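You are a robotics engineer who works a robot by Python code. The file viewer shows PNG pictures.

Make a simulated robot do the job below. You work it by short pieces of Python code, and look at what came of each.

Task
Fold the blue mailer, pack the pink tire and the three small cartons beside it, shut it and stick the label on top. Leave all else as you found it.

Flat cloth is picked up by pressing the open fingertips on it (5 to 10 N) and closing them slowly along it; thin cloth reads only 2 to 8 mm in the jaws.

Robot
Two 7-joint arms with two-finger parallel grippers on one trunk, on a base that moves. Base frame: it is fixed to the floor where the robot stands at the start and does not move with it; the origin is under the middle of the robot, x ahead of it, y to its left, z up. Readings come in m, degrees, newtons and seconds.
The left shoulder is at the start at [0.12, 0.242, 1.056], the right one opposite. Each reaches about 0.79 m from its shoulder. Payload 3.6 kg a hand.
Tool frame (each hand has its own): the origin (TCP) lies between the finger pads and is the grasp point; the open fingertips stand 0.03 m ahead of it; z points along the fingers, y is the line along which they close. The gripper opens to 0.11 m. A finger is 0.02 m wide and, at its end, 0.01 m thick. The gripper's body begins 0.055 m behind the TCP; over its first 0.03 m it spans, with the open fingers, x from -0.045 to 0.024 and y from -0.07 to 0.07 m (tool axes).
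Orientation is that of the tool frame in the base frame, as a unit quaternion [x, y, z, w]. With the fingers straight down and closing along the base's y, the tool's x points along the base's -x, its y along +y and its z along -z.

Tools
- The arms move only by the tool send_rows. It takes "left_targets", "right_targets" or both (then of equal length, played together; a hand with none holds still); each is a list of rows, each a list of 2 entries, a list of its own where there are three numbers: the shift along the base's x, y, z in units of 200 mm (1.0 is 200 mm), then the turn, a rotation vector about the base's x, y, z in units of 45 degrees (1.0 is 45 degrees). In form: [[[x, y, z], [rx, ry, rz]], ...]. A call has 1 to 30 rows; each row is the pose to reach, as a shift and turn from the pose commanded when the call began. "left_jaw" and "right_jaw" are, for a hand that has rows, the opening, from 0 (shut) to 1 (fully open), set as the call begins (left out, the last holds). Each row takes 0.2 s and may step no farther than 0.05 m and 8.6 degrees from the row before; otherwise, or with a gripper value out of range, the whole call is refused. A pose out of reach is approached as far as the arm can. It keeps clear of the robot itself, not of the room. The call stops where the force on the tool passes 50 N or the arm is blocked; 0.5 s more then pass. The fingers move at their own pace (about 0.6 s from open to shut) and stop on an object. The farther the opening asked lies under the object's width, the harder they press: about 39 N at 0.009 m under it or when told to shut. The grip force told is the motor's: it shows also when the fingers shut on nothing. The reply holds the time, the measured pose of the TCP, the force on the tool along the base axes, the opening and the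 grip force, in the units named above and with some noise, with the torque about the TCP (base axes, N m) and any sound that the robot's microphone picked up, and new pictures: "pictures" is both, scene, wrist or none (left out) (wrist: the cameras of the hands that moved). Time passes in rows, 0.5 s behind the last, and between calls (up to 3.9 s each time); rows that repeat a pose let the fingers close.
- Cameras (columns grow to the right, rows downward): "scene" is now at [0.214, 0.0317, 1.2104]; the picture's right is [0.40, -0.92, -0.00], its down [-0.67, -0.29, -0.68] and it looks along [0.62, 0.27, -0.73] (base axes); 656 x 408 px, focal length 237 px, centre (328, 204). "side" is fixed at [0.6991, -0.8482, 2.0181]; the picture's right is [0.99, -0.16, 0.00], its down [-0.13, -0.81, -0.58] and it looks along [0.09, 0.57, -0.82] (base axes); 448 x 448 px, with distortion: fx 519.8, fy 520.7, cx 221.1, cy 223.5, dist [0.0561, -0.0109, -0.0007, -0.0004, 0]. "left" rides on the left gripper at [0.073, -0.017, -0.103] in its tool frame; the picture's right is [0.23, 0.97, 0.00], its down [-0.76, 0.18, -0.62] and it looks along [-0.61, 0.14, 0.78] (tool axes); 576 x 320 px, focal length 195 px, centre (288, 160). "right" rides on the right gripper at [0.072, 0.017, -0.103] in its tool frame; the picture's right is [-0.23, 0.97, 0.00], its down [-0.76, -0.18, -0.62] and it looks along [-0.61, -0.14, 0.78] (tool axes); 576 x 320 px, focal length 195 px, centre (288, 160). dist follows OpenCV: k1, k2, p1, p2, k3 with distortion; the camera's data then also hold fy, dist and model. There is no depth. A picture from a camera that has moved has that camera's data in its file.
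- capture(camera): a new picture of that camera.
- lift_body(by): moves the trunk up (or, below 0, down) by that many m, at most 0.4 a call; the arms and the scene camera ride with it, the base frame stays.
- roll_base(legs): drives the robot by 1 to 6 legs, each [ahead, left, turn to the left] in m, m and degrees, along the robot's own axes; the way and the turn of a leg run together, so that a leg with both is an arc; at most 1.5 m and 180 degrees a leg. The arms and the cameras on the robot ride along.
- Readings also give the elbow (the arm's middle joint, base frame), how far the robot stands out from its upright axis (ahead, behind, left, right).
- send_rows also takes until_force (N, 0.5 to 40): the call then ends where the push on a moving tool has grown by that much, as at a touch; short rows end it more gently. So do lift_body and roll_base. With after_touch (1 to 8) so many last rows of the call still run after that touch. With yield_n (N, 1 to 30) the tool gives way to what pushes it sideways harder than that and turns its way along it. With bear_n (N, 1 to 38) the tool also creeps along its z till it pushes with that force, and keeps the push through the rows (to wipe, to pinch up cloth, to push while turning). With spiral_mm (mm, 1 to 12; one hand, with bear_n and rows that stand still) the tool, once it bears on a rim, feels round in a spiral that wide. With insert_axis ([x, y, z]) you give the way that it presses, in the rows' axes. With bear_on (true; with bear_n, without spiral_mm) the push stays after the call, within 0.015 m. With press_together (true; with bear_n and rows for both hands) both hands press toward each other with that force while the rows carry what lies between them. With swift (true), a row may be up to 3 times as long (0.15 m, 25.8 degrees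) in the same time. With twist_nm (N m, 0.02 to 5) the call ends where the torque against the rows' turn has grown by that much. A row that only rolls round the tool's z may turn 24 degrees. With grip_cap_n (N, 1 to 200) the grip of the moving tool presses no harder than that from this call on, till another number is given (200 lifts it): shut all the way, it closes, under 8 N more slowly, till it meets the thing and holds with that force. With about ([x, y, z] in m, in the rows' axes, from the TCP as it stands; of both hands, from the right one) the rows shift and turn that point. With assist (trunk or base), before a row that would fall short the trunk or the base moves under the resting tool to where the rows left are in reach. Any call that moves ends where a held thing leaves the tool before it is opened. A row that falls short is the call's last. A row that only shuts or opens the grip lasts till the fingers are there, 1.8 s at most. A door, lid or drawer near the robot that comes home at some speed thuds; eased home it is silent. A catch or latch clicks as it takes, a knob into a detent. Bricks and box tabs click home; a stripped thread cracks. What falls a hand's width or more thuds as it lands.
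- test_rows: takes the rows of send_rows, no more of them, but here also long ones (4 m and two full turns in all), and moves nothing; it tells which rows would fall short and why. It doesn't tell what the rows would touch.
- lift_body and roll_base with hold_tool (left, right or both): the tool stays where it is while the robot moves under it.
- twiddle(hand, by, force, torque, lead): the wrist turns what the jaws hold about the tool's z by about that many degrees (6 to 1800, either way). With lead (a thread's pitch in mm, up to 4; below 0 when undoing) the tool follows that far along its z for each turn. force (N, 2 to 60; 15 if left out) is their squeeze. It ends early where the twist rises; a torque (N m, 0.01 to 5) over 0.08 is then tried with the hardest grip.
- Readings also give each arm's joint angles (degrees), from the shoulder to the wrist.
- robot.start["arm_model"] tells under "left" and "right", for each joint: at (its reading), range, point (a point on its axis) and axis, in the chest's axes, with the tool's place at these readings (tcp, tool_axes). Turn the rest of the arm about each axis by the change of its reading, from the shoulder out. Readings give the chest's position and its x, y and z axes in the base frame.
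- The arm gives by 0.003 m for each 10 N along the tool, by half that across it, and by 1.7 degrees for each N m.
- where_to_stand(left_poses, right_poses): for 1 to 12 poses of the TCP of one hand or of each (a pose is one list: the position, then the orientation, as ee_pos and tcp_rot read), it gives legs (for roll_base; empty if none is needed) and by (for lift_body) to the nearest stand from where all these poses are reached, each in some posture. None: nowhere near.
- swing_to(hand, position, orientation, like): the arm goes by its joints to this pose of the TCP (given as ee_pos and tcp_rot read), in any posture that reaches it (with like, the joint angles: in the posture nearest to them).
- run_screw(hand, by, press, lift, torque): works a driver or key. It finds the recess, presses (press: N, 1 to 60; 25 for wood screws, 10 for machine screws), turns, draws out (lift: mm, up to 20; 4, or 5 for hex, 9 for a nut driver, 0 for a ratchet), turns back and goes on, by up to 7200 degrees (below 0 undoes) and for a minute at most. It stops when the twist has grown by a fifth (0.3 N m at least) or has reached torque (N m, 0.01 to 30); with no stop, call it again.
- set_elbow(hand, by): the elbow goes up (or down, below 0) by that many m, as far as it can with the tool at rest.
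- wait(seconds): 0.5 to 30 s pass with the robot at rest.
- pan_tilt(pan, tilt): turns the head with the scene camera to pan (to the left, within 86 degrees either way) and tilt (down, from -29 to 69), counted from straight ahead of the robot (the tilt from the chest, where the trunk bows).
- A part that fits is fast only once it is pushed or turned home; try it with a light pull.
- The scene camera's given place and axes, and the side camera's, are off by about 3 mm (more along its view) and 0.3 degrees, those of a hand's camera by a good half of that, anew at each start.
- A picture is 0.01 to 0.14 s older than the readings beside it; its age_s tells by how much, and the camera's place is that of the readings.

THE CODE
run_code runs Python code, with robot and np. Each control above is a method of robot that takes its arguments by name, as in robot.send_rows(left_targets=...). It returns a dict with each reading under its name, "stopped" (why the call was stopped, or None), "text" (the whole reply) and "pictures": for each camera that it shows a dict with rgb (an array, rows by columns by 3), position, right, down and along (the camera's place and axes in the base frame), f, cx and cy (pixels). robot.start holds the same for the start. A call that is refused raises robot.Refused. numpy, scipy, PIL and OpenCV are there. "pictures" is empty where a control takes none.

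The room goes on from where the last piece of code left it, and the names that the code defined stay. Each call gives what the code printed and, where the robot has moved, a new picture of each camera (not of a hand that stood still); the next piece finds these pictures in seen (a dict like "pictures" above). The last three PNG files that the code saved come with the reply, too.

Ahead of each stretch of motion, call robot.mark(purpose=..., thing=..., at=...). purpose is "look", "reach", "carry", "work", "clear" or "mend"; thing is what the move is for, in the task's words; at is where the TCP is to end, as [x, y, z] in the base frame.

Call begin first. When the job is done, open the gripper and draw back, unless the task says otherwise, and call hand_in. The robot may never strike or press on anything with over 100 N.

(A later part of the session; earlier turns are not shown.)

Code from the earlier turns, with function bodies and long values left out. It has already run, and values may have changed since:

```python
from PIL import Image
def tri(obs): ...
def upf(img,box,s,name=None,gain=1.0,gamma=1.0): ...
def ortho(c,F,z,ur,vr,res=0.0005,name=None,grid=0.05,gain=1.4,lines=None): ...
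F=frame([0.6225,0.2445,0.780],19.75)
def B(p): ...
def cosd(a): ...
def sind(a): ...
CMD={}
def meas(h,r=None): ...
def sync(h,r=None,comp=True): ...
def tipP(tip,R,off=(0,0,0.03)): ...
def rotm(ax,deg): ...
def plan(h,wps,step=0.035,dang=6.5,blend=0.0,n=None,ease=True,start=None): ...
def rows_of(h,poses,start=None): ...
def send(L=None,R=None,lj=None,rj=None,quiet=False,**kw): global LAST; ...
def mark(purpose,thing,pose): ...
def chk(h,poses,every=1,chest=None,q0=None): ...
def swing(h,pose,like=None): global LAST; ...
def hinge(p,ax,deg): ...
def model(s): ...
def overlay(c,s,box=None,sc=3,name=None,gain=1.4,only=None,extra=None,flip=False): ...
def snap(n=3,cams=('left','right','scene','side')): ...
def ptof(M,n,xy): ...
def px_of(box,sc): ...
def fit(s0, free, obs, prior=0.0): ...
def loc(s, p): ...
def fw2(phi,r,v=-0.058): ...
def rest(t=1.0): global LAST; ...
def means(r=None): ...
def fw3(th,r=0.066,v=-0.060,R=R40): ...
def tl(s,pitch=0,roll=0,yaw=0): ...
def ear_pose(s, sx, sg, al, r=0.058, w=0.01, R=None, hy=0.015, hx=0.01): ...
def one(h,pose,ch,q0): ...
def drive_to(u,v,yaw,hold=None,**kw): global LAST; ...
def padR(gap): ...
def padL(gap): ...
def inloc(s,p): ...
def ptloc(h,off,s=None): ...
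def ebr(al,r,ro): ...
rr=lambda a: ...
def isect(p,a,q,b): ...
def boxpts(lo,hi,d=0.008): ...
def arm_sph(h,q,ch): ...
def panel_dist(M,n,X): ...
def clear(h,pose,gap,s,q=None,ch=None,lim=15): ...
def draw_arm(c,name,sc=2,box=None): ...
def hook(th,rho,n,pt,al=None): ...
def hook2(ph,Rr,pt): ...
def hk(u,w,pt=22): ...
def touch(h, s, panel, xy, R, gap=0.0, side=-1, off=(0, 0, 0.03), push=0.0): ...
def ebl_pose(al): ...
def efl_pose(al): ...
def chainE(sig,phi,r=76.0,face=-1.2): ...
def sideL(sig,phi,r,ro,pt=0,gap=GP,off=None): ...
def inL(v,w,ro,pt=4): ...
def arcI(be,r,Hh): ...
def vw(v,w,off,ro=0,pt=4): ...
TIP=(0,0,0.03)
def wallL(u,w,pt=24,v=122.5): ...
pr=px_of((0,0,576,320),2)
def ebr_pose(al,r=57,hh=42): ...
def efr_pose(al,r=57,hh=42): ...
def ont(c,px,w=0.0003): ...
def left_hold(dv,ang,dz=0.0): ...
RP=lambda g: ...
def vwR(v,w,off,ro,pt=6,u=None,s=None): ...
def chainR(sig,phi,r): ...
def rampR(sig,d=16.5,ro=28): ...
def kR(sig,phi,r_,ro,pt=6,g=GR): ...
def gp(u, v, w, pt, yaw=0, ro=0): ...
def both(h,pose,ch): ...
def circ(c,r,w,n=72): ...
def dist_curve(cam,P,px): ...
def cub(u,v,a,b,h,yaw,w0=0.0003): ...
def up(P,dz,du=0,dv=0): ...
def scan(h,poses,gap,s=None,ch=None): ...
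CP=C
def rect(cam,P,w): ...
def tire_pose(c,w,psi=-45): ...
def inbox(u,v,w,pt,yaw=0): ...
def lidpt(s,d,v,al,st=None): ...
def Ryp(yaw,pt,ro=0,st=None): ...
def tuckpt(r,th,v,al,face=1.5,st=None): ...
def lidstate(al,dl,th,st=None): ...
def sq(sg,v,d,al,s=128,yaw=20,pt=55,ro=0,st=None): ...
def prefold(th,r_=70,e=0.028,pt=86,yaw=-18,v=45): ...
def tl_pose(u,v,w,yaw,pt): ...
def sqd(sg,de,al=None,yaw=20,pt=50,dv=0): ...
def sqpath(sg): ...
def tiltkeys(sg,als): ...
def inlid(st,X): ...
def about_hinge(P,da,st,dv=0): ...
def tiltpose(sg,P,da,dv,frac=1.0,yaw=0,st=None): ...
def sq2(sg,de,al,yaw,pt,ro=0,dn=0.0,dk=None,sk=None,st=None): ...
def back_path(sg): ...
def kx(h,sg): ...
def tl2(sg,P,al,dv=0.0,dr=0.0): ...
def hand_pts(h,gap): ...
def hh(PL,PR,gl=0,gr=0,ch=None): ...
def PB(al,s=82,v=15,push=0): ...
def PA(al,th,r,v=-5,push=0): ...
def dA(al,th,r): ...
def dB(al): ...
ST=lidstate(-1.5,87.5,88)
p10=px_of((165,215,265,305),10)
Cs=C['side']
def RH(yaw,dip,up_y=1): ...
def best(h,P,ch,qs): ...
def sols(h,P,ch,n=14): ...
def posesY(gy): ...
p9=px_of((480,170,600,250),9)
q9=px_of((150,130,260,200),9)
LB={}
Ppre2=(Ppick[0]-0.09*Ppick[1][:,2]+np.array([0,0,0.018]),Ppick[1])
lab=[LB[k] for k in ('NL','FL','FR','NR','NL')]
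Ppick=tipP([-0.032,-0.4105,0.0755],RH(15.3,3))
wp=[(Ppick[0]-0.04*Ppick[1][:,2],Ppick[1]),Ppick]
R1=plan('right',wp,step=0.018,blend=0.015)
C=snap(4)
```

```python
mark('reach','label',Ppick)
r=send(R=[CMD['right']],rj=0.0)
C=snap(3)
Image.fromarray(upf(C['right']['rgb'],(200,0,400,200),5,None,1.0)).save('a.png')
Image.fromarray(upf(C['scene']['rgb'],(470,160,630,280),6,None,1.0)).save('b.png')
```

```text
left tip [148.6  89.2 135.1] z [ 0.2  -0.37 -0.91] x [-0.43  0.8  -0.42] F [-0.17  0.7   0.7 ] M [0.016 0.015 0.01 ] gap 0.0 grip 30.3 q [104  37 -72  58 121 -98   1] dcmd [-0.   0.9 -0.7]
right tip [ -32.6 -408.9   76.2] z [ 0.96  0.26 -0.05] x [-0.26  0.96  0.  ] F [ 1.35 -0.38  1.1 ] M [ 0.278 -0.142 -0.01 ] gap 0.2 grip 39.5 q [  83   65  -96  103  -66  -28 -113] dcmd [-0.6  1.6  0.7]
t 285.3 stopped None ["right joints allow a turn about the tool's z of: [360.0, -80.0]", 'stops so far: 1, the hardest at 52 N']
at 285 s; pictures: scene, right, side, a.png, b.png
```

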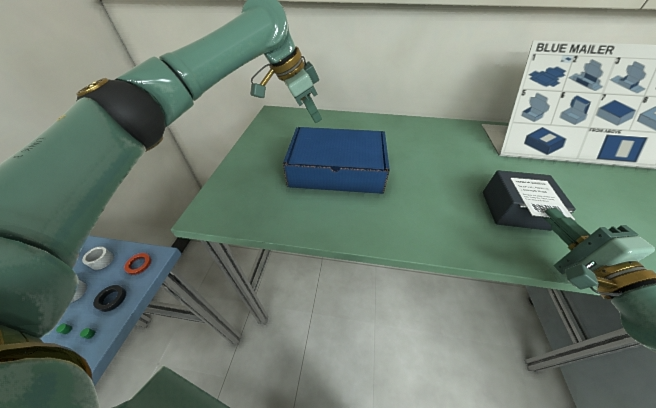

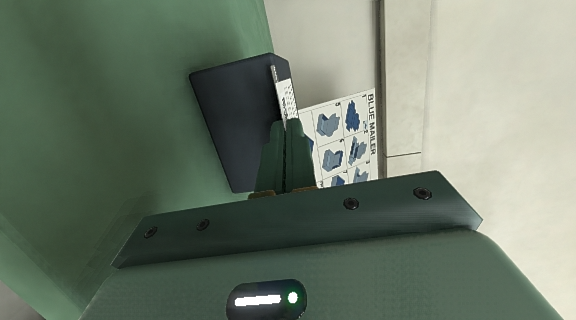

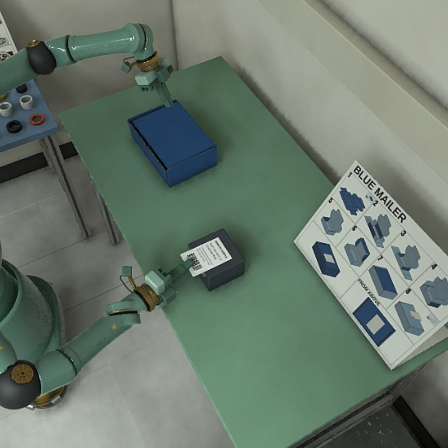

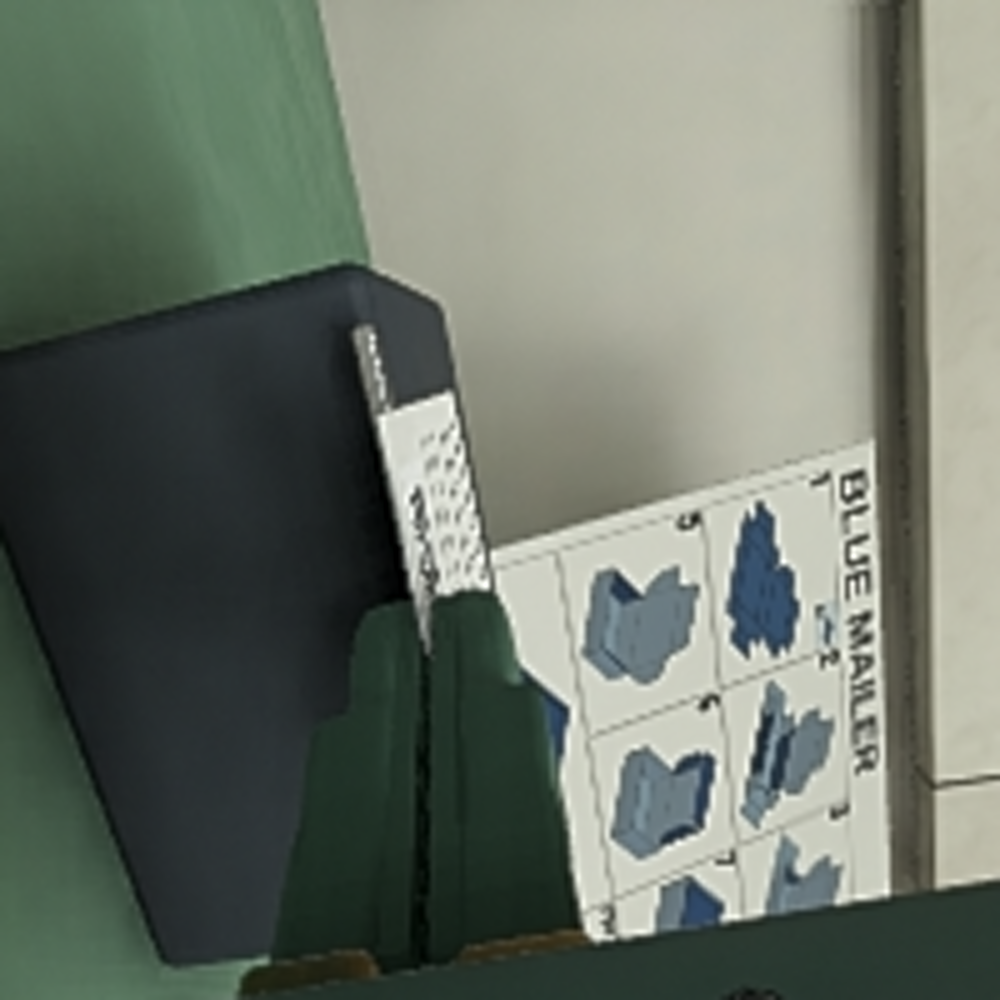

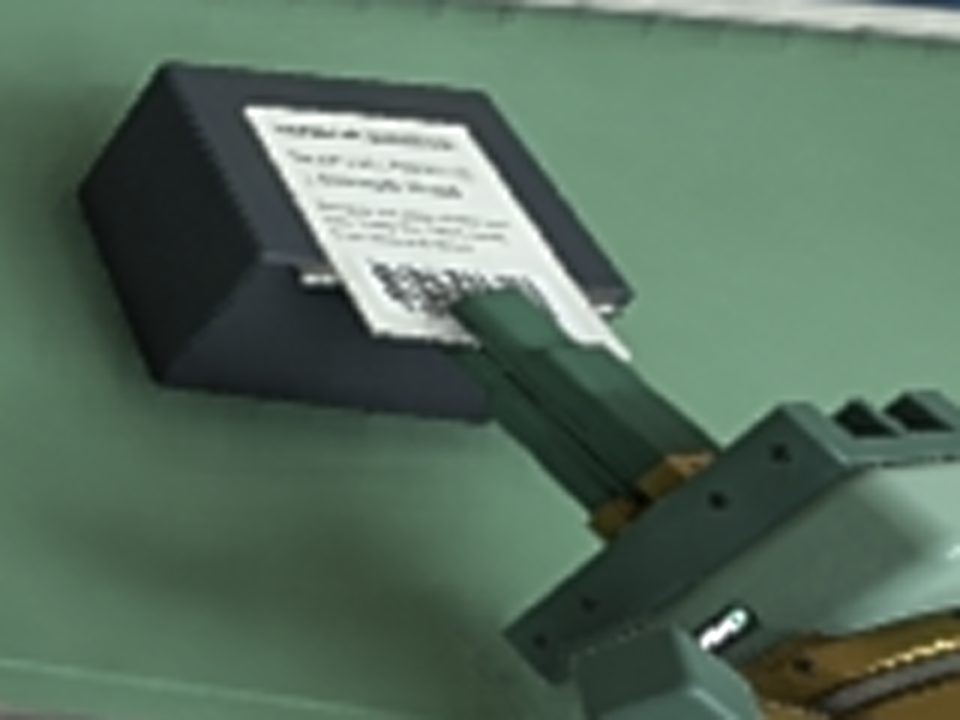

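```python
P0=CMD['right']; tip0=P0[0]+0.03*P0[1][:,2]
def RL(dip,gy=15.0,yaw=0.3): return rotm([0,0,1],yaw)@rotm([0,1,0],dip)@RH(gy,0)   # dips about the label's own cross axis
seq=[(0,3,3),(0,7,4),(0.5,12,6),(1,17,8),(1.5,22,9),(2,27,10),(2,32,10)]
R1=[tipP(tip0+np.array([a,0,b])/1000,RL(d)) for a,b,d in seq]
mark('carry','label',R1[-1])
r=send(R=R1,until_force=10)
C=snap(3)
Image.fromarray(upf(C['right']['rgb'],(180,0,380,200),5,None,1.0)).save('a.png')
Image.fromarray(upf(C['scene']['rgb'],(470,150,630,270),6,None,1.0)).save('b.png')
Image.fromarray(upf(C['side']['rgb'],(155,205,265,305),9,None,1.0)).save('c.png')
```

```text
left tip [148.6  89.2 135.4] z [ 0.2  -0.37 -0.91] x [-0.43  0.8  -0.42] F [ 0.09 -0.03  0.3 ] M [-0.009  0.003  0.01 ] gap 0.0 grip 30.2 q [104  37 -72  58 121 -98   1] dcmd [-0.   0.9 -0.4]
right tip [ -29.7 -411.7  108.6] z [ 0.95  0.26 -0.17] x [-0.26  0.96  0.04] F [-0.03  0.22  0.  ] M [-0.019  0.007  0.03 ] gap 0.2 grip 38.7 q [  98   67 -104  108  -41  -19 -134] dcmd [ 0.3 -1.2  1.2]
t 287.3 stopped None ["right joints allow a turn about the tool's z of: [360.0, -70.0]", 'stops so far: 1, the hardest at 52 N']
at 287 s; pictures: scene, right, side, a.png, b.png, c.png
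```

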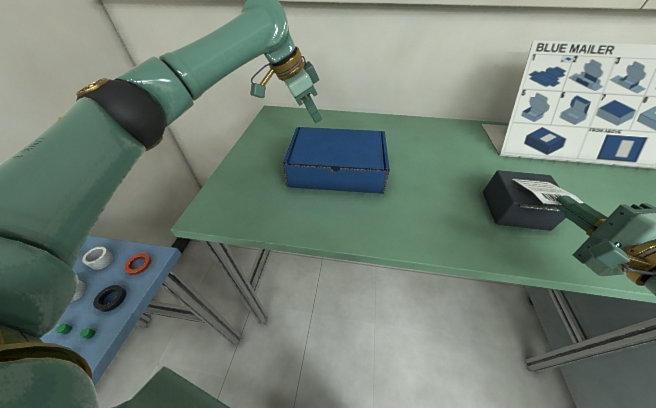

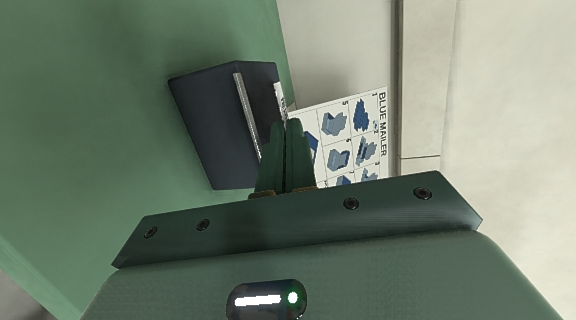

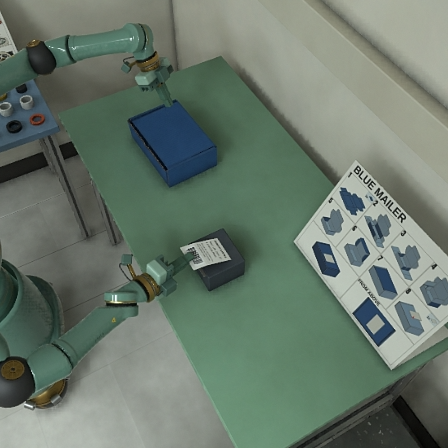

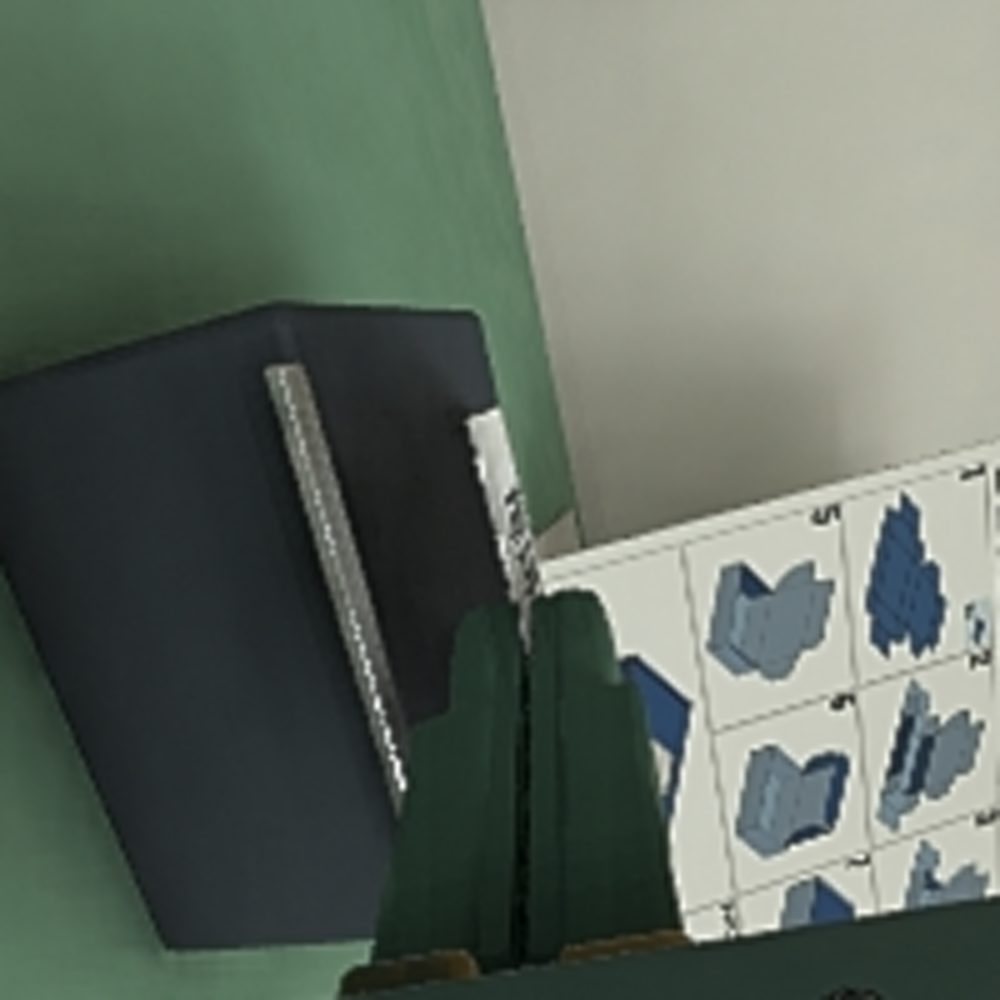

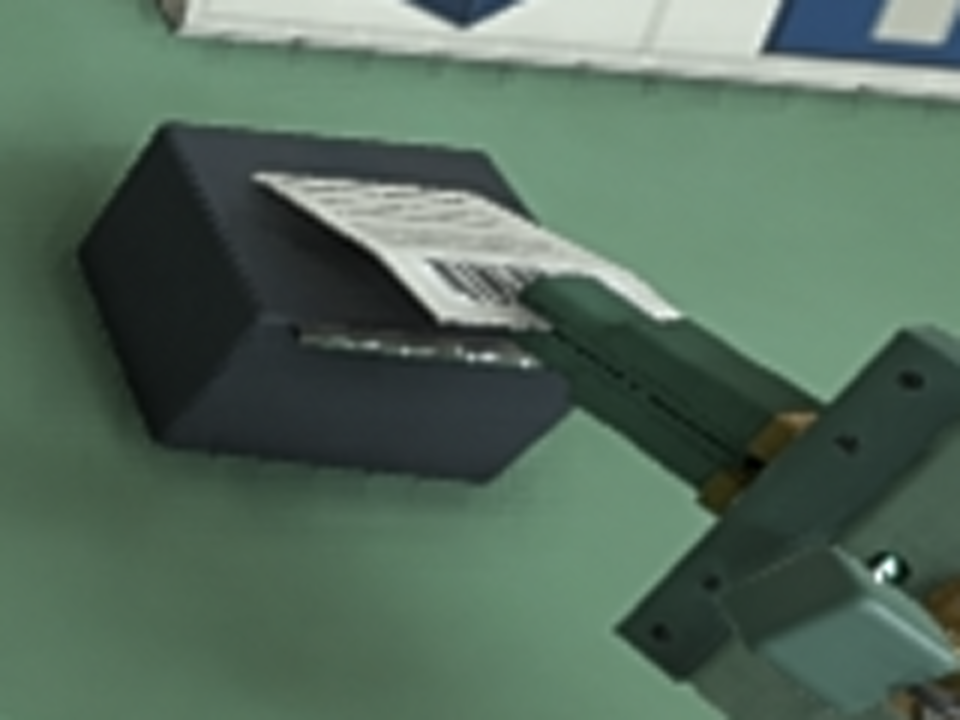

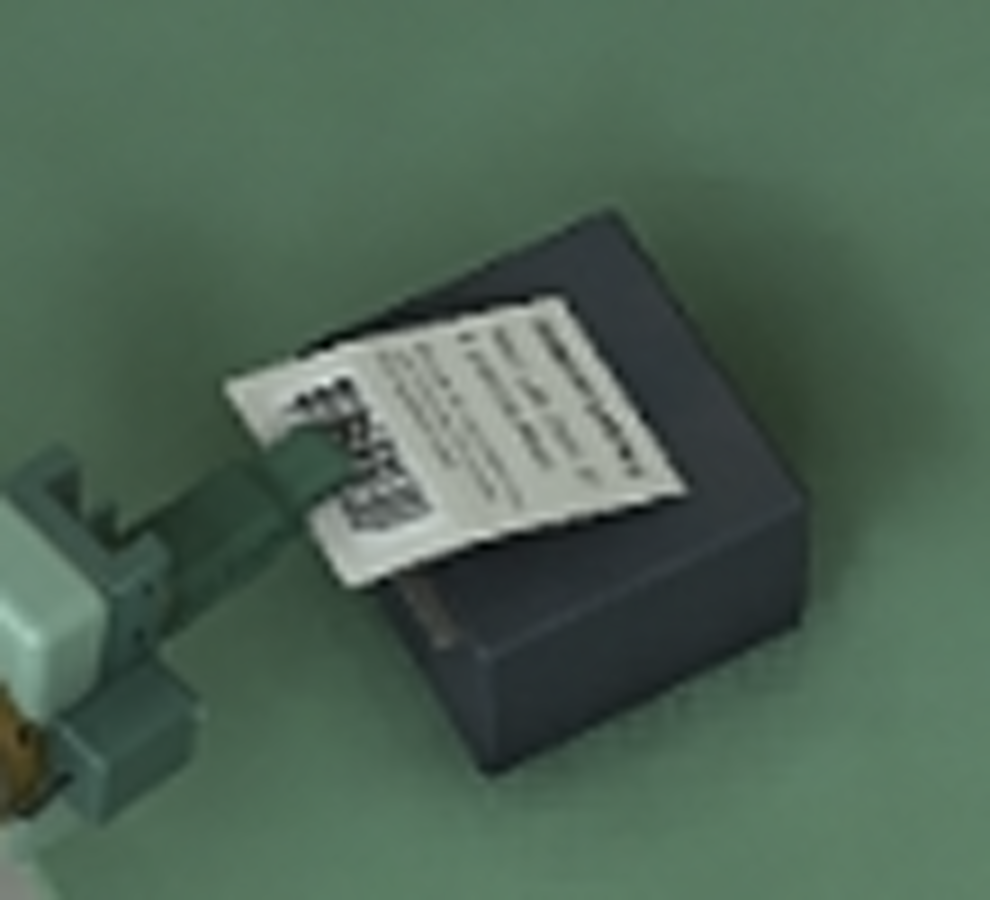

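```python
wp=[tipP([-0.028,-0.40,0.150],RL(6)),tipP([0.0,-0.30,0.165],RL(4,yaw=1.5)),tipP([0.045,-0.16,0.160],RL(4,yaw=3))]
R1=plan('right',wp,step=0.028,blend=0.03); print(len(R1)); chk('right',R1,2)
t=robot.test_rows(right_targets=rows_of('right',R1)); print(t['text'][:400])
```

```text
12
0 [ -58 -415  125] [ 101   67 -107  109  -42  -21 -131] err 0.000 0.0 elb [-0.49 -0.57  0.26] wr [-0.24 -0.47  0.15]
2 [ -49 -379  157] [ 108   63 -111  113  -31  -28 -136] err 0.000 0.0 elb [-0.47 -0.57  0.27] wr [-0.23 -0.43  0.17]
4 [ -34 -329  164] [ 110   56 -114  114  -22  -37 -138] err 0.000 0.0 elb [-0.43 -0.55  0.28] wr [-0.22 -0.38  0.18]
6 [ -19 -279  166] [ 111   47 -115  113  -15  -45 -138] err 0.000 0.0 elb [-0.39 -0.53  0.29] wr [-0.2  -0.33  0.18]
8 [  -3 -229  164] [ 112   37 -116  110   -9  -51 -136] err 0.000 0.0 elb [-0.35 -0.5   0.29] wr [-0.18 -0.29  0.18]
10 [  13 -179  162] [ 112   28 -116  106   -4  -56 -135] err 0.000 0.0 elb [-0.31 -0.46  0.29] wr [-0.17 -0.24  0.18]
11 [  17 -169  162] [ 112   26 -116  105   -3  -56 -135] err 0.000 0.0 elb [-0.31 -0.45  0.29] wr [-0.16 -0.23  0.17]
every row is in reach
at 287 s; pictures: scene, side
```

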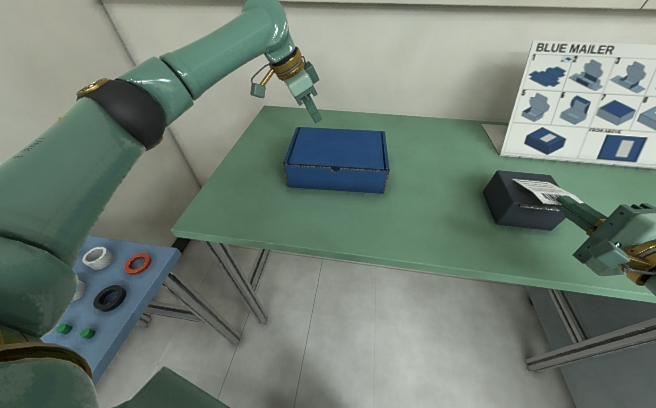

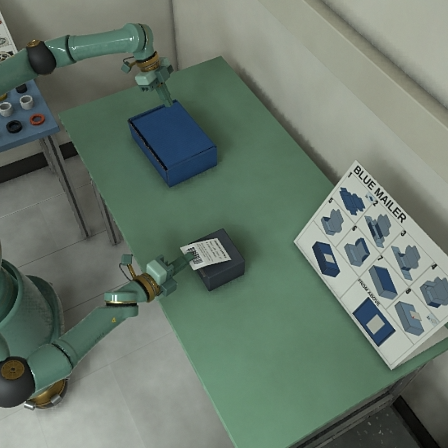

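```python
CBX=snap(8,('scene','side','left'))
mark('carry','label',R1[-1])
r=send(R=R1)
C=snap(4)
Image.fromarray(upf(C['right']['rgb'],(130,0,430,220),3,None,1.0)).save('a.png')
Image.fromarray(upf(C['scene']['rgb'],(270,100,510,240),4,None,1.0)).save('b.png')
Image.fromarray(upf(C['side']['rgb'],(110,80,240,230),7,None,1.0)).save('c.png')
```

```text
left tip [148.7  89.1 135.3] z [ 0.2  -0.37 -0.91] x [-0.43  0.8  -0.42] F [-0.45 -0.37  1.1 ] M [ 0.006 -0.013  0.03 ] gap 0.0 grip 30.2 q [104  37 -72  58 121 -98   1] dcmd [ 0.   0.7 -0.5]
right tip [  42.8 -160.5  160.8] z [ 0.95  0.3  -0.07] x [-0.3   0.95  0.01] F [ 0.58  0.43 -0.1 ] M [ 0.019 -0.007  0.   ] gap 0.2 grip 39.2 q [ 104   29 -106  105   -2  -54 -147] dcmd [-2.2 -0.4  0.9]
t 290.1 stopped None ["right joints allow a turn about the tool's z of: [280.0, -70.0]", 'stops so far: 1, the hardest at 52 N']
at 290 s; pictures: scene, right, side, a.png, b.png, c.png
```

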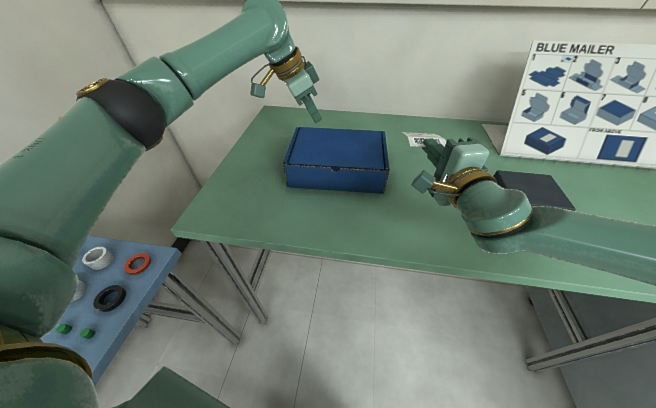

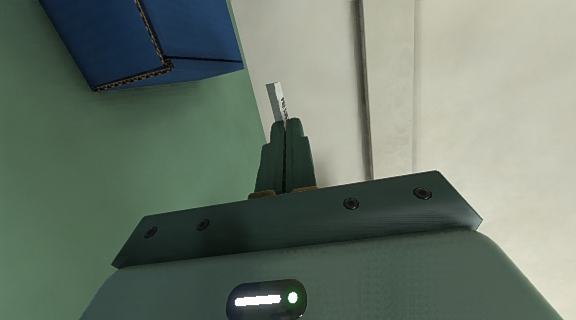

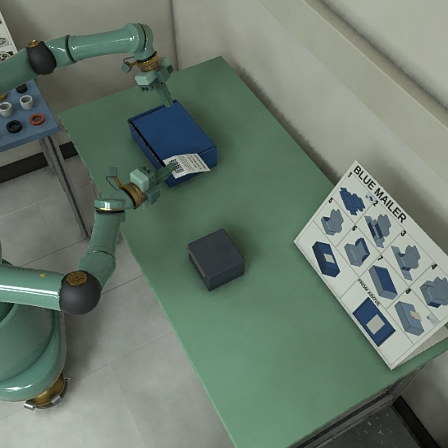

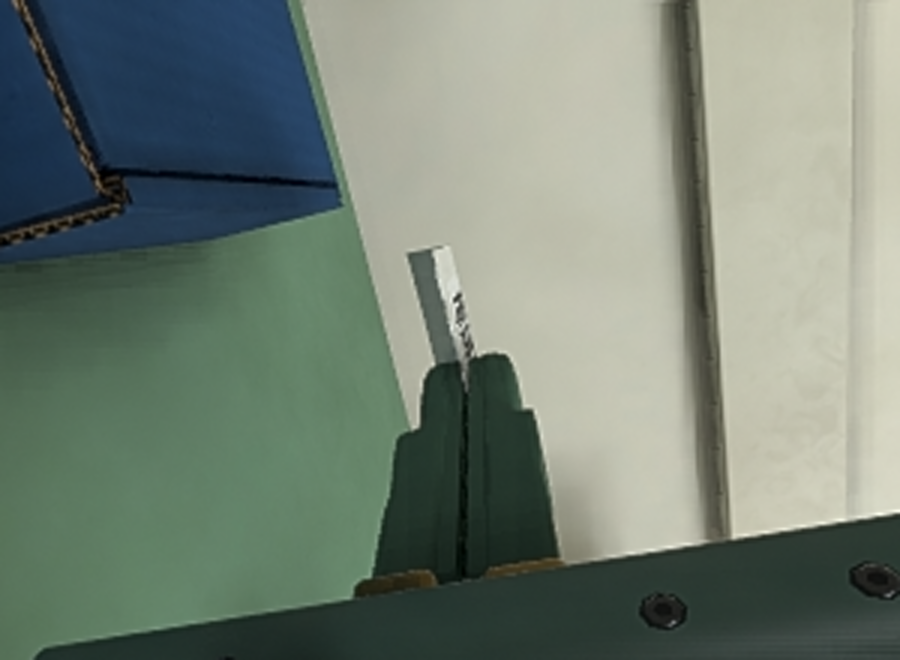

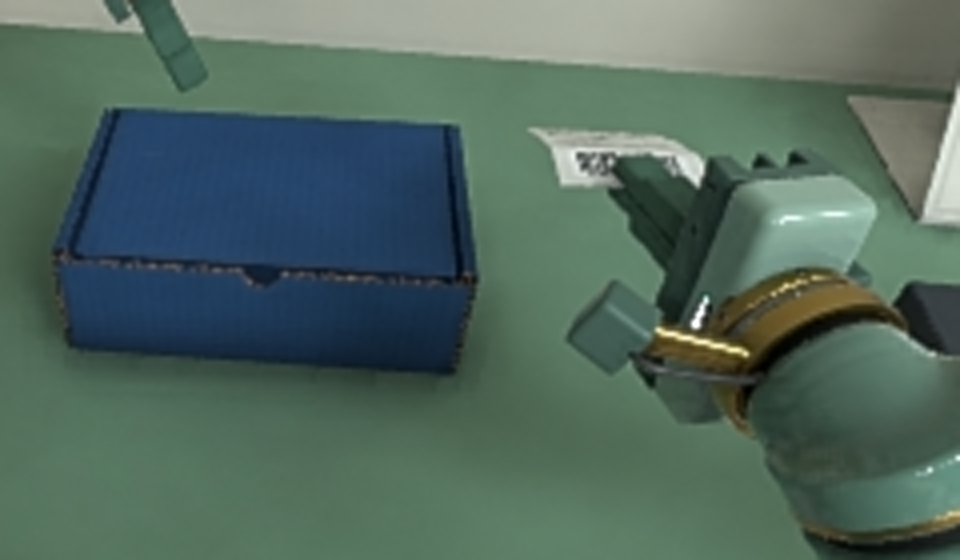

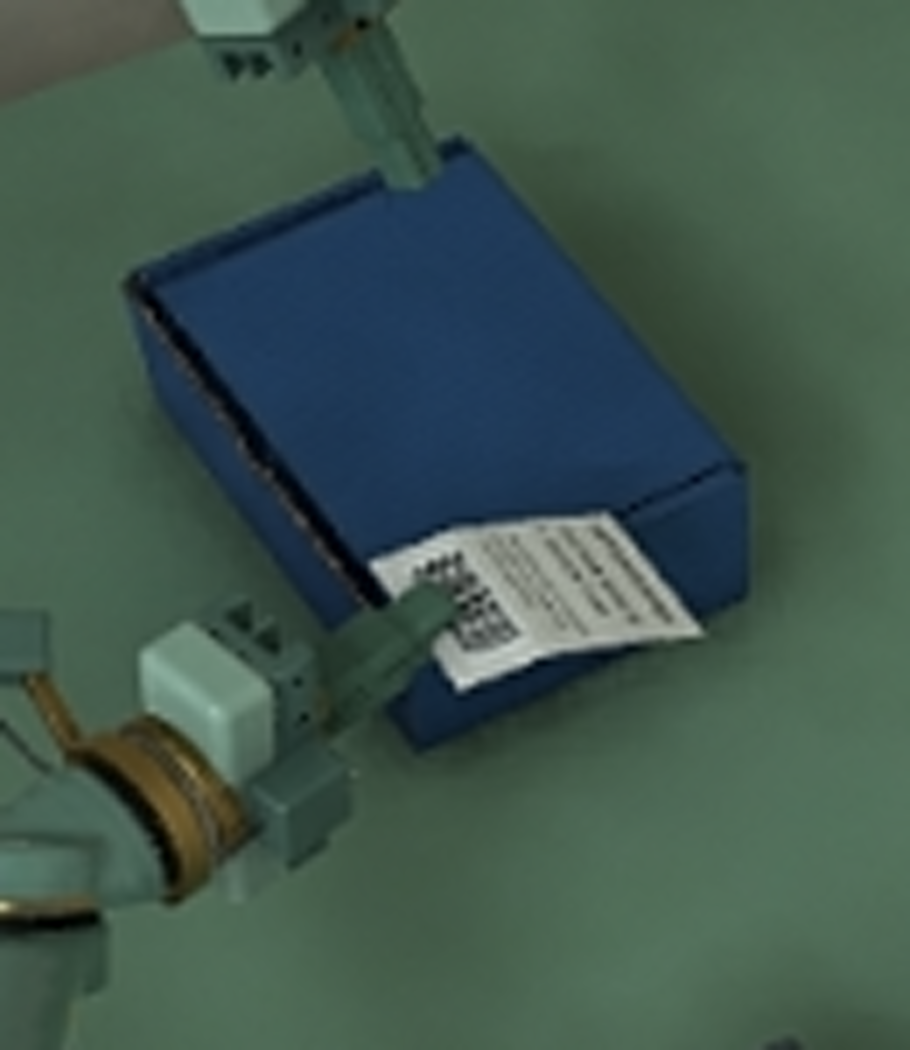

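```python
s7=px_of((110,80,240,230),7); c4=px_of((270,100,510,240),4); r3=px_of((130,0,430,220),3)
Q={}
for n,o in dict(NL=[(C['side'],*s7(369,564)),(C['scene'],*c4(561,185)),(C['right'],*r3(433,250))],H1=[(C['side'],*s7(457,529)),(C['scene'],*c4(551,146)),(C['right'],*r3(448,245))],FL=[(C['side'],*s7(608,512)),(C['scene'],*c4(528,129)),(C['right'],*r3(407,252))]).items():
    p,res=tri(o); Q[n]=B(p); print(n,np.round(B(p)*1000,1),res)
Q['FR']=ont(C['side'],s7(706,638),Q['FL'][2]); Q['NR']=ont(C['side'],s7(459,690),Q['NL'][2]); Q['H1R']=ont(C['side'],s7(540,654),Q['H1'][2])
for n in ('FR','NR','H1R'): print(n,np.round(Q[n]*1000,1))
p,R=meas('right'); tip=p+0.03*R[:,2]
cN=(Q['NL']+Q['NR'])/2; cF=(Q['FL']+Q['FR'])/2; cH=(Q['H1']+Q['H1R'])/2
print('near',(cN-tip)*1000,'hinge',(cH-tip)*1000,'far',(cF-tip)*1000, 'yaw',np.degrees(np.arctan2(*(cF-cN)[[1,0]])),np.degrees(np.arctan2(*(Q['FL']-Q['FR'])[[1,0]]))-90)
ortho(CBX['side'],F,0.0795,(0.01,0.24),(-0.12,0.18),res=0.0003,name='a.png',grid=0.02,gain=2.0,lines=[np.vstack([model(ST)['lid'],model(ST)['lid'][:1]])])
ortho(CBX['scene'],F,0.0795,(0.01,0.24),(-0.12,0.18),res=0.0003,name='b.png',grid=0.02,gain=2.0,lines=[np.vstack([model(ST)['lid'],model(ST)['lid'][:1]])])
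print(model(ST)['lid']*1000)
```

```text
NL [  27.4 -124.5  159.4] [array([0.16, 0.54]), array([ 0.48, -0.11]), array([ 0.3 , -3.43])]
H1 [  67.2 -122.5  156.6] [array([0.3 , 0.62]), array([0.37, 0.29]), array([ 1.25, -3.29])]
FL [ 135.  -119.3  127.8] [array([0.2 , 0.77]), array([0.12, 0.07]), array([ 0.94, -2.05])]
FR [ 139.1 -196.   127.8]
NR [  30.7 -198.   159.4]
H1R [  67.2 -194.4  156.6]
near [-13.75151349  -0.71850997  -1.35398702] hinge [24.37793434  2.06548636 -4.17118447] far [ 94.23329012   2.86937365 -33.02313547] yaw 1.9029991704254465 3.0674455796246747
[[215.64268595 -78.07319372  79.73780702]
 [202.1980015  150.5317941   79.73780702]
 [ 37.53906111 140.84789562  75.41861054]
 [ 50.98374556 -87.75709221  75.41861054]]
at 290 s; pictures: a.png, b.png
```

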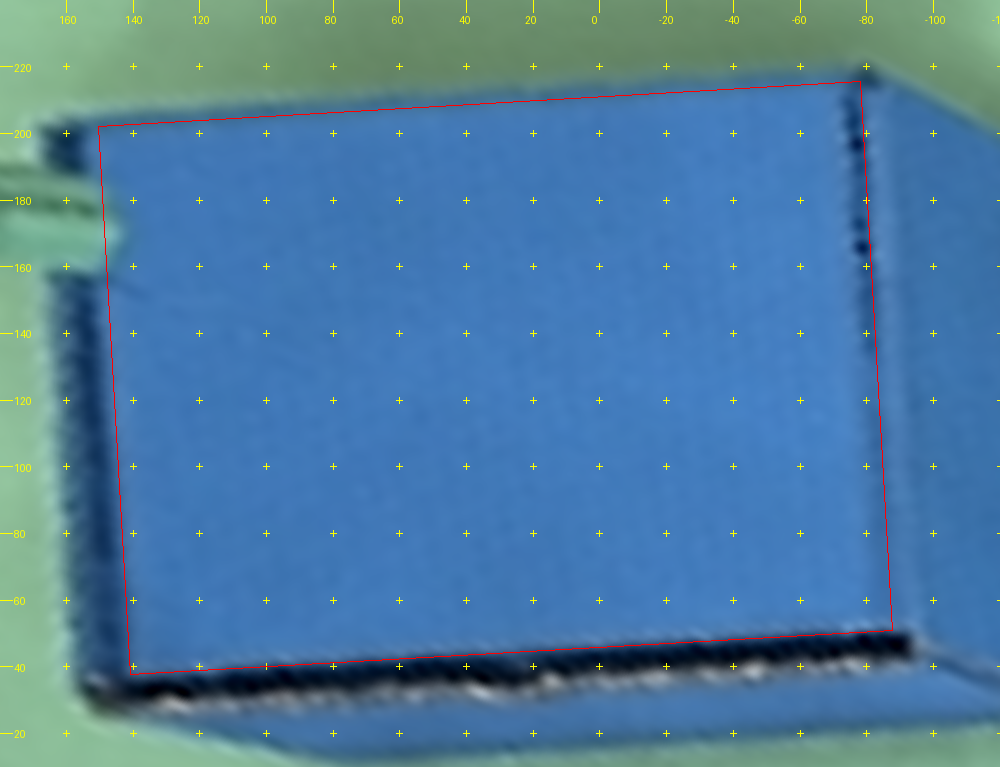

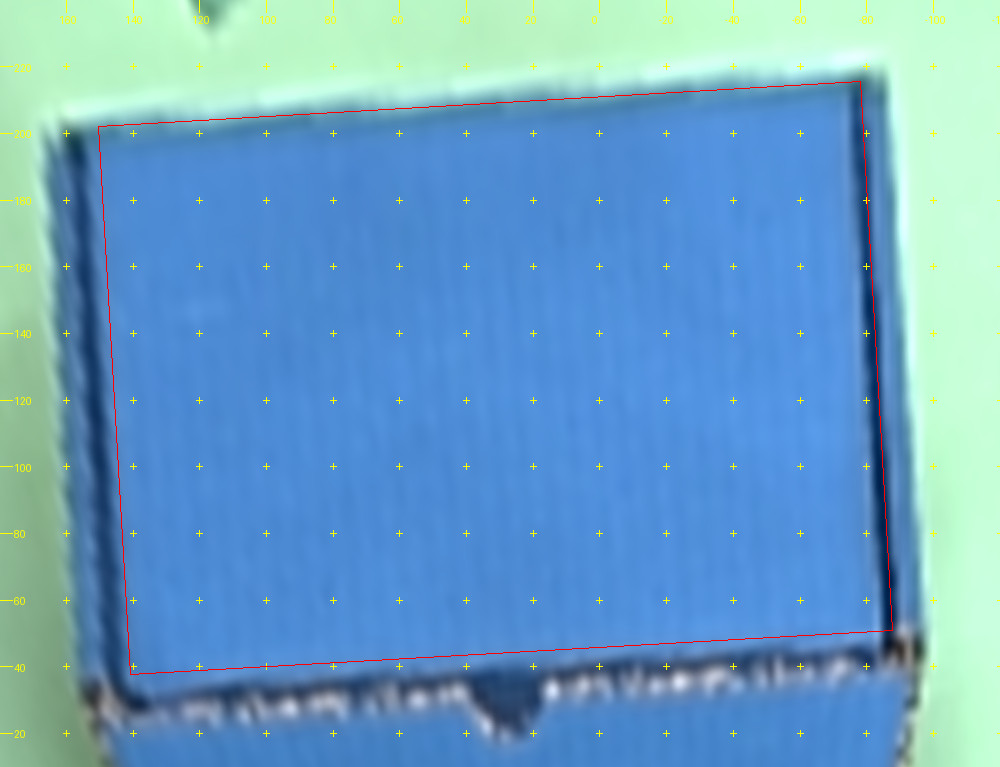

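```python
ST=dict(ST,v=34.0)
sync('right',comp=False)
def PLab(u,w,dip,v=-20,yaw=3.6): return tipP(loc(ST,[u/1000,v/1000,w/1000]),RL(dip,yaw=yaw))
hover=PLab(-33.5,122,4)
R1=plan('right',[PLab(-45,140,4,v=-90),hover],step=0.026,blend=0.03); print(len(R1)); scan('right',R1,0)
print([hh(CMD['left'],P) for P in R1[-3:]]); chk('right',[PLab(-39,91,18)])
t=robot.test_rows(right_targets=rows_of('right',R1+[PLab(-36,106,11),PLab(-39,91,18)])); print(t['text'][:400])
```

```text
9
right 8 [ 89  12 122] j2:18 0.0 {}
[[105, 165, 224], [86, 153, 210], [79, 148, 205]]
0 [ 57   2 100] [ 109   -7 -117   76   22  -51 -143] err 0.000 0.0 elb [-0.25 -0.28  0.28] wr [-0.11 -0.06  0.16]
every row is in reach
at 290 s; pictures: scene, side
```

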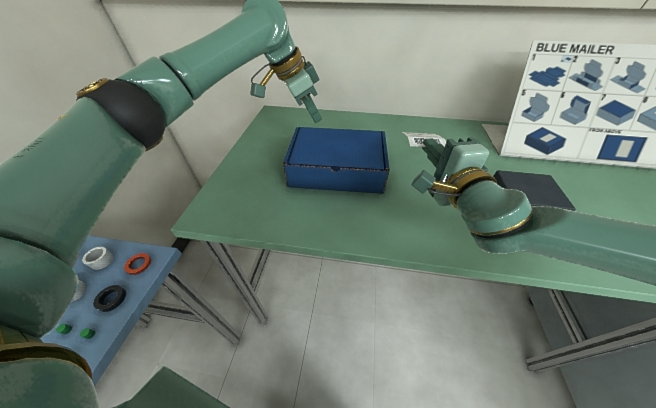

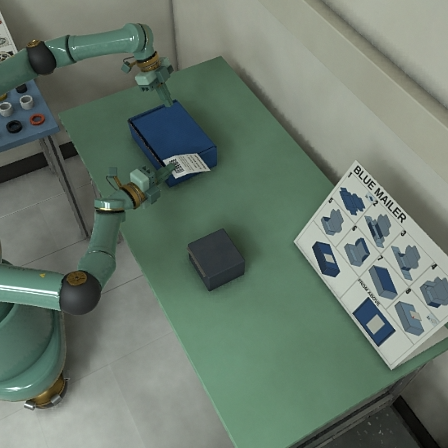

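```python
hover=PLab(-33.5,124,4)
R1=plan('right',[PLab(-42,144,4,v=-80),hover],step=0.024,blend=0.03)
mark('carry','label',PLab(-39,91,18))
r=send(R=R1)
C=snap(6)
def labrect(w=None,u0=3.5): return [loc(ST,[(u0+a*57.15)/1000,(-20+b*38.1)/1000,(81.2-(87.6-u0-a*57.15)*0.0262)/1000]) for a,b in ((-1,1),(1,1),(1,-1),(-1,-1),(-1,1))]
overlay(C['left'],ST,(100,0,400,200),4,'a.png',gain=1.1,only=['lid'],extra=[labrect()])
overlay(C['scene'],ST,(270,100,430,220),6,'b.png',gain=1.1,only=['lid'],extra=[labrect()])
overlay(C['side'],ST,(115,90,225,195),9,'c.png',gain=1.1,only=['lid'],extra=[labrect()]);
```

```text
left tip [148.8  89.4 135.3] z [ 0.2  -0.37 -0.91] x [-0.43  0.8  -0.42] F [ 0.5  -0.39  0.7 ] M [-0.006  0.013 -0.01 ] gap 0.0 grip 30.0 q [104  37 -72  58 121 -98   1] dcmd [ 0.1  1.  -0.5]
right tip [ 92.8  15.2 122.9] z [ 0.94  0.32 -0.07] x [-0.32  0.95  0.02] F [-0.59  0.42 -0.7 ] M [-0.012  0.026 -0.01 ] gap 0.2 grip 39.1 q [  97   -4 -104   74    0  -56 -147] dcmd [ 3.6  3.  -1.3]
t 292.3 stopped None ["right joints allow a turn about the tool's z of: [180.0, -70.0]", 'stops so far: 1, the hardest at 52 N']
at 292 s; pictures: scene, right, side, a.png, b.png, c.png
```

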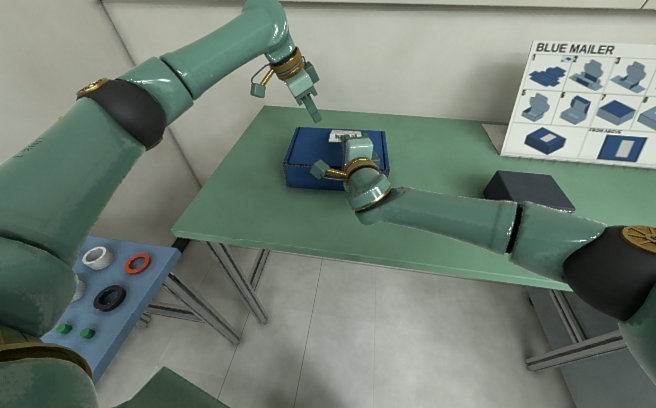

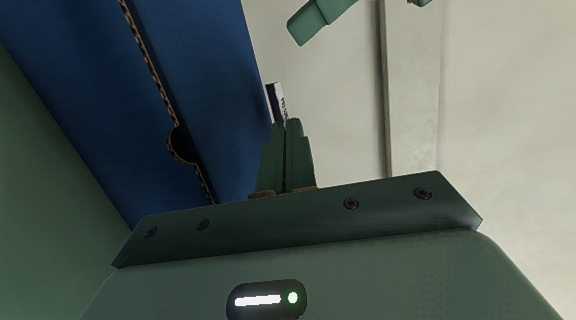

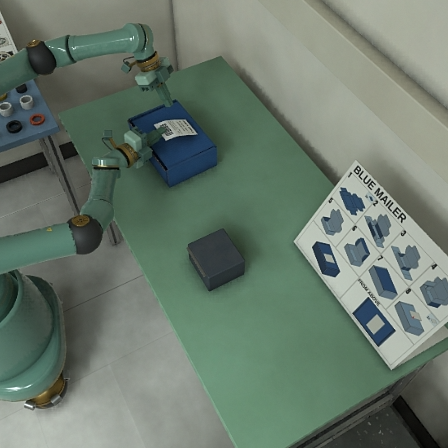

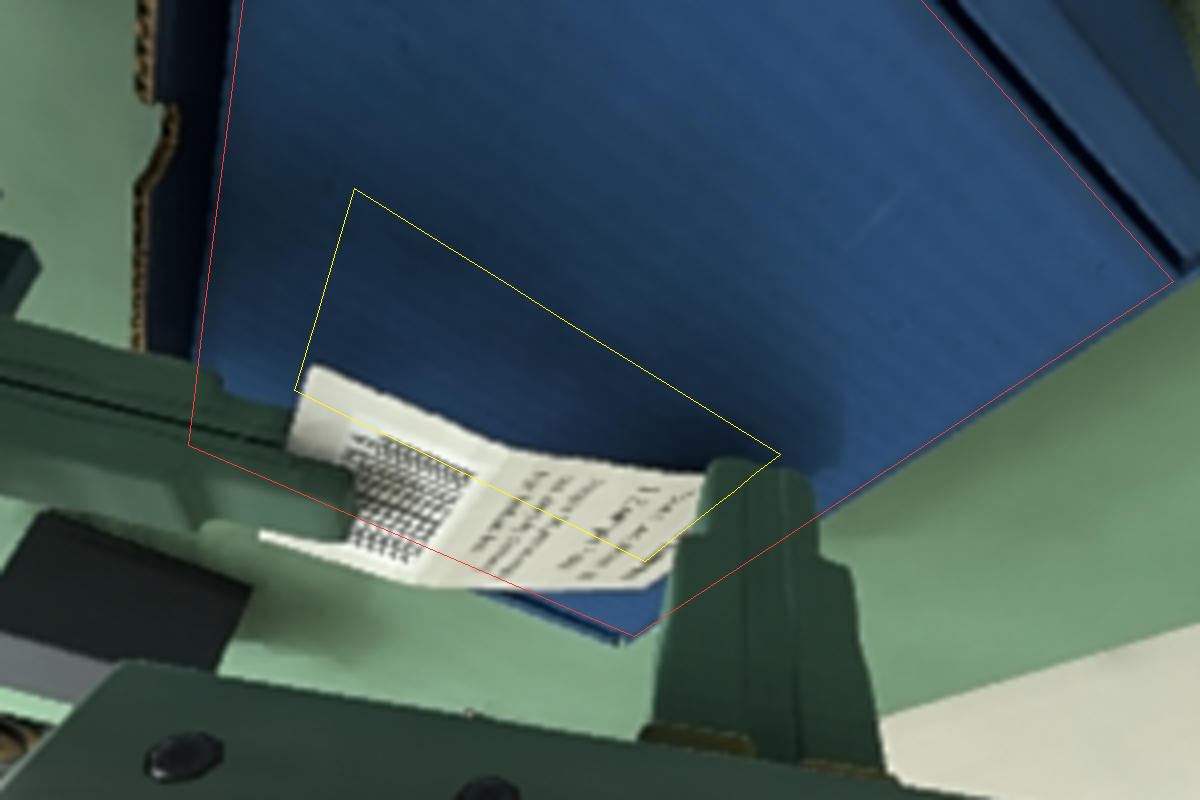

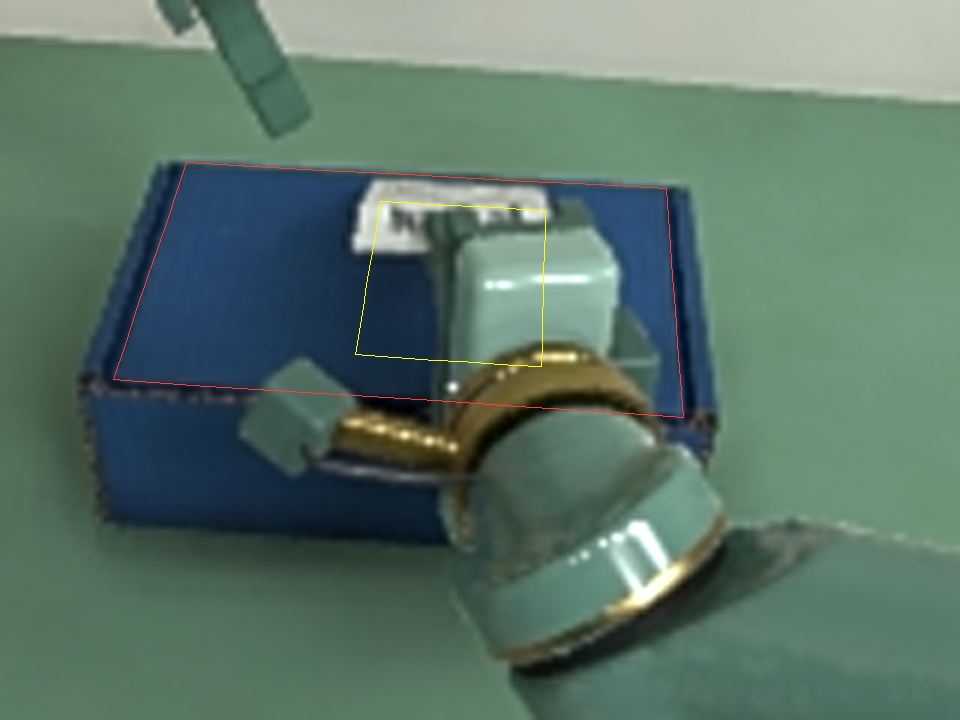

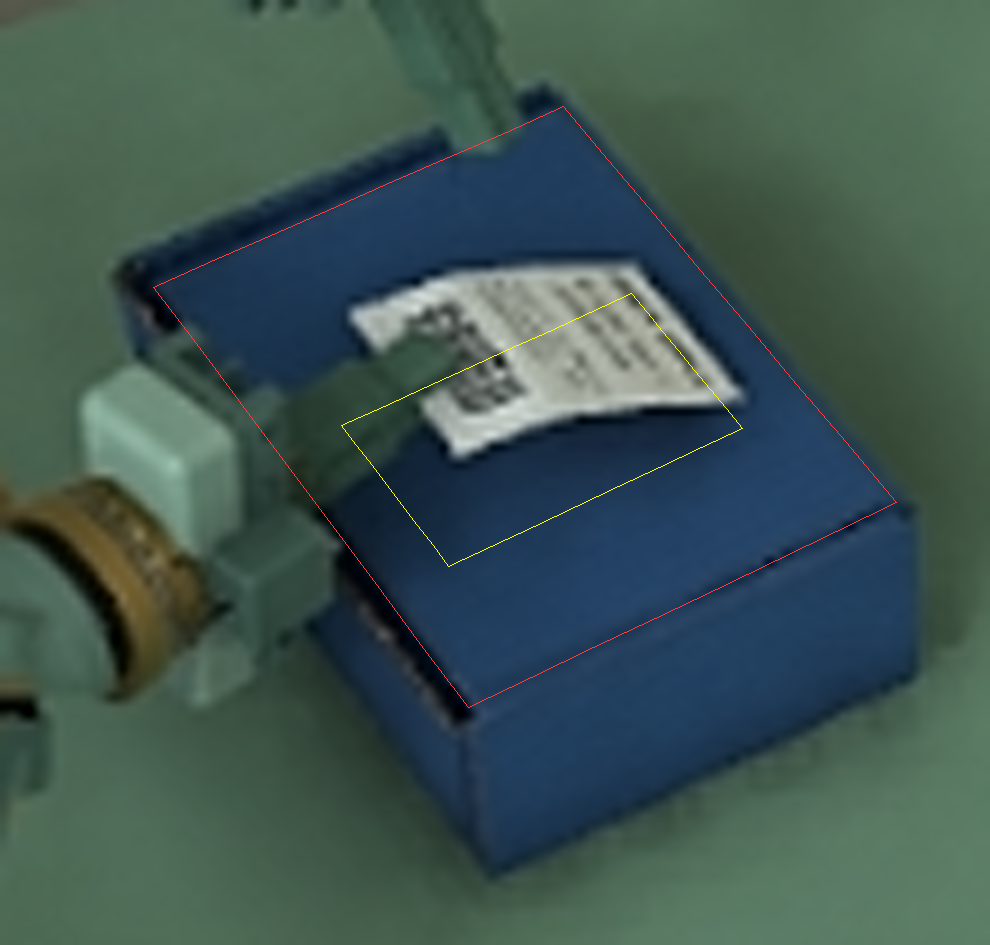

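```python
s9=px_of((115,90,225,195),9); l4=px_of((100,0,400,200),4); c6=px_of((270,100,430,220),6)
Q={}
for n,o in dict(NL=[(C['side'],*s9(347,312)),(C['left'],*l4(313,364)),(C['scene'],*c6(353,251))],NR=[(C['side'],*s9(456,461)),(C['left'],*l4(255,537))],FR=[(C['side'],*s9(748,402)),(C['left'],*l4(643,589))],H1=[(C['side'],*s9(462,269)),(C['left'],*l4(507,446))],H1R=[(C['side'],*s9(566,417)),(C['left'],*l4(420,586))]).items():
    p,res=tri(o); Q[n]=B(p); print(n,np.round(inloc(ST,B(p))*1000,1),res)
print('FL',inloc(ST,ont(C['side'],s9(637,263),Q['FR'][2]))*1000,'FR',inloc(ST,ont(C['side'],s9(748,402),Q['FR'][2]))*1000)
print('tip',ptloc('right',TIP))
```

```text
NL [-46.2  19.8 123.5] [array([-0.29,  0.43]), array([ 0.87, -0.6 ]), array([ 0.06, -0.68])]
NR [-47.1 -58.9 123.9] [array([-0.11,  0.08]), array([0.31, 0.18])]
FR [ 62.5 -58.5  91.5] [array([-0.16,  0.18]), array([0.34, 0.32])]
H1 [ -5.9  18.7 122.2] [array([-1.1 ,  0.75]), array([3.68, 3.39])]
H1R [ -5.8 -58.  120.9] [array([-0.16,  0.14]), array([0.4 , 0.31])]
FL [64.54444813 19.81574888 91.5474767 ] FR [ 63.17861354 -58.13097433  91.5474767 ]
tip [-29.7 -17.1 122.6]
at 292 s; pictures: none, as the robot has not moved
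```

```python
tipm=ptloc('right',TIP); cm=inloc(ST,CMD['right'][0]+0.03*CMD['right'][1][:,2])*1000; off=cm-tipm; print(off)
def lay(phi,dip,lift=0):
    u=60.7-75.8*cosd(phi)-23.9*cosd(dip); w=80.5+75.8*sind(phi)+23.9*sind(dip)-0.6+lift
    return PLab(u+off[0],w+off[2],dip,v=tipm[1]-0.6+off[1])
R1=[lay(23.4,4,8),lay(23.4,4,3),lay(22,5),lay(18,7.5),lay(13.5,10.5),lay(9,13.5),lay(5,16.3),lay(2.8,17.7),lay(2.3,18)]
print([np.round(inloc(ST,P[0]+0.03*P[1][:,2])*1000,1) for P in R1]); scan('right',R1,0)
sync('left',comp=False)
def PP(u,w,v=-20): return tl_pose(u,v,w,-65,15)
L1=plan('left',[PP(40,122,v=5),PP(42,104),PP(42,88)],n=len(R1)+2,blend=0.012)
print([np.round(inloc(ST,P[0]+0.03*P[1][:,2])*1000).astype(int) for P in L1]); scan('left',L1,0)
print([hh(a,b) for a,b in zip(L1,R1+R1[-1:]*2)][::2])
```

```text
[-3.8 -2.9  1.4]
[array([-36.5, -20.6, 121.1]), array([-36.5, -20.6, 116.1]), array([-37.2, -20.6, 111.8]), array([-38.9, -20.6, 107.8]), array([-40.3, -20.6, 103.4]), array([-41.2, -20.6,  98.7]), array([-41.6, -20.6,  94.6]), array([-41.6, -20.6,  92.3]), array([-41.6, -20.6,  91.7])]
right 8 [81 11 92] j2:16 0.0 {'fing-lid': 4}
[array([ 31,  49, 134]), array([ 33,  40, 131]), array([ 35,  31, 129]), array([ 37,  23, 127]), array([ 38,  14, 124]), array([ 40,   5, 121]), array([ 41,  -4, 116]), array([ 41, -12, 110]), array([ 42, -18, 102]), array([ 42, -20,  92]), array([ 42, -20,  88])]
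left 10 [165  17  88] j4:23 0.0 {}
[[81, 146, 205], [75, 140, 199], [72, 128, 190], [69, 104, 164], [63, 88, 146], [54, 80, 139]]
at 292 s; pictures: none, as the robot has not moved
```

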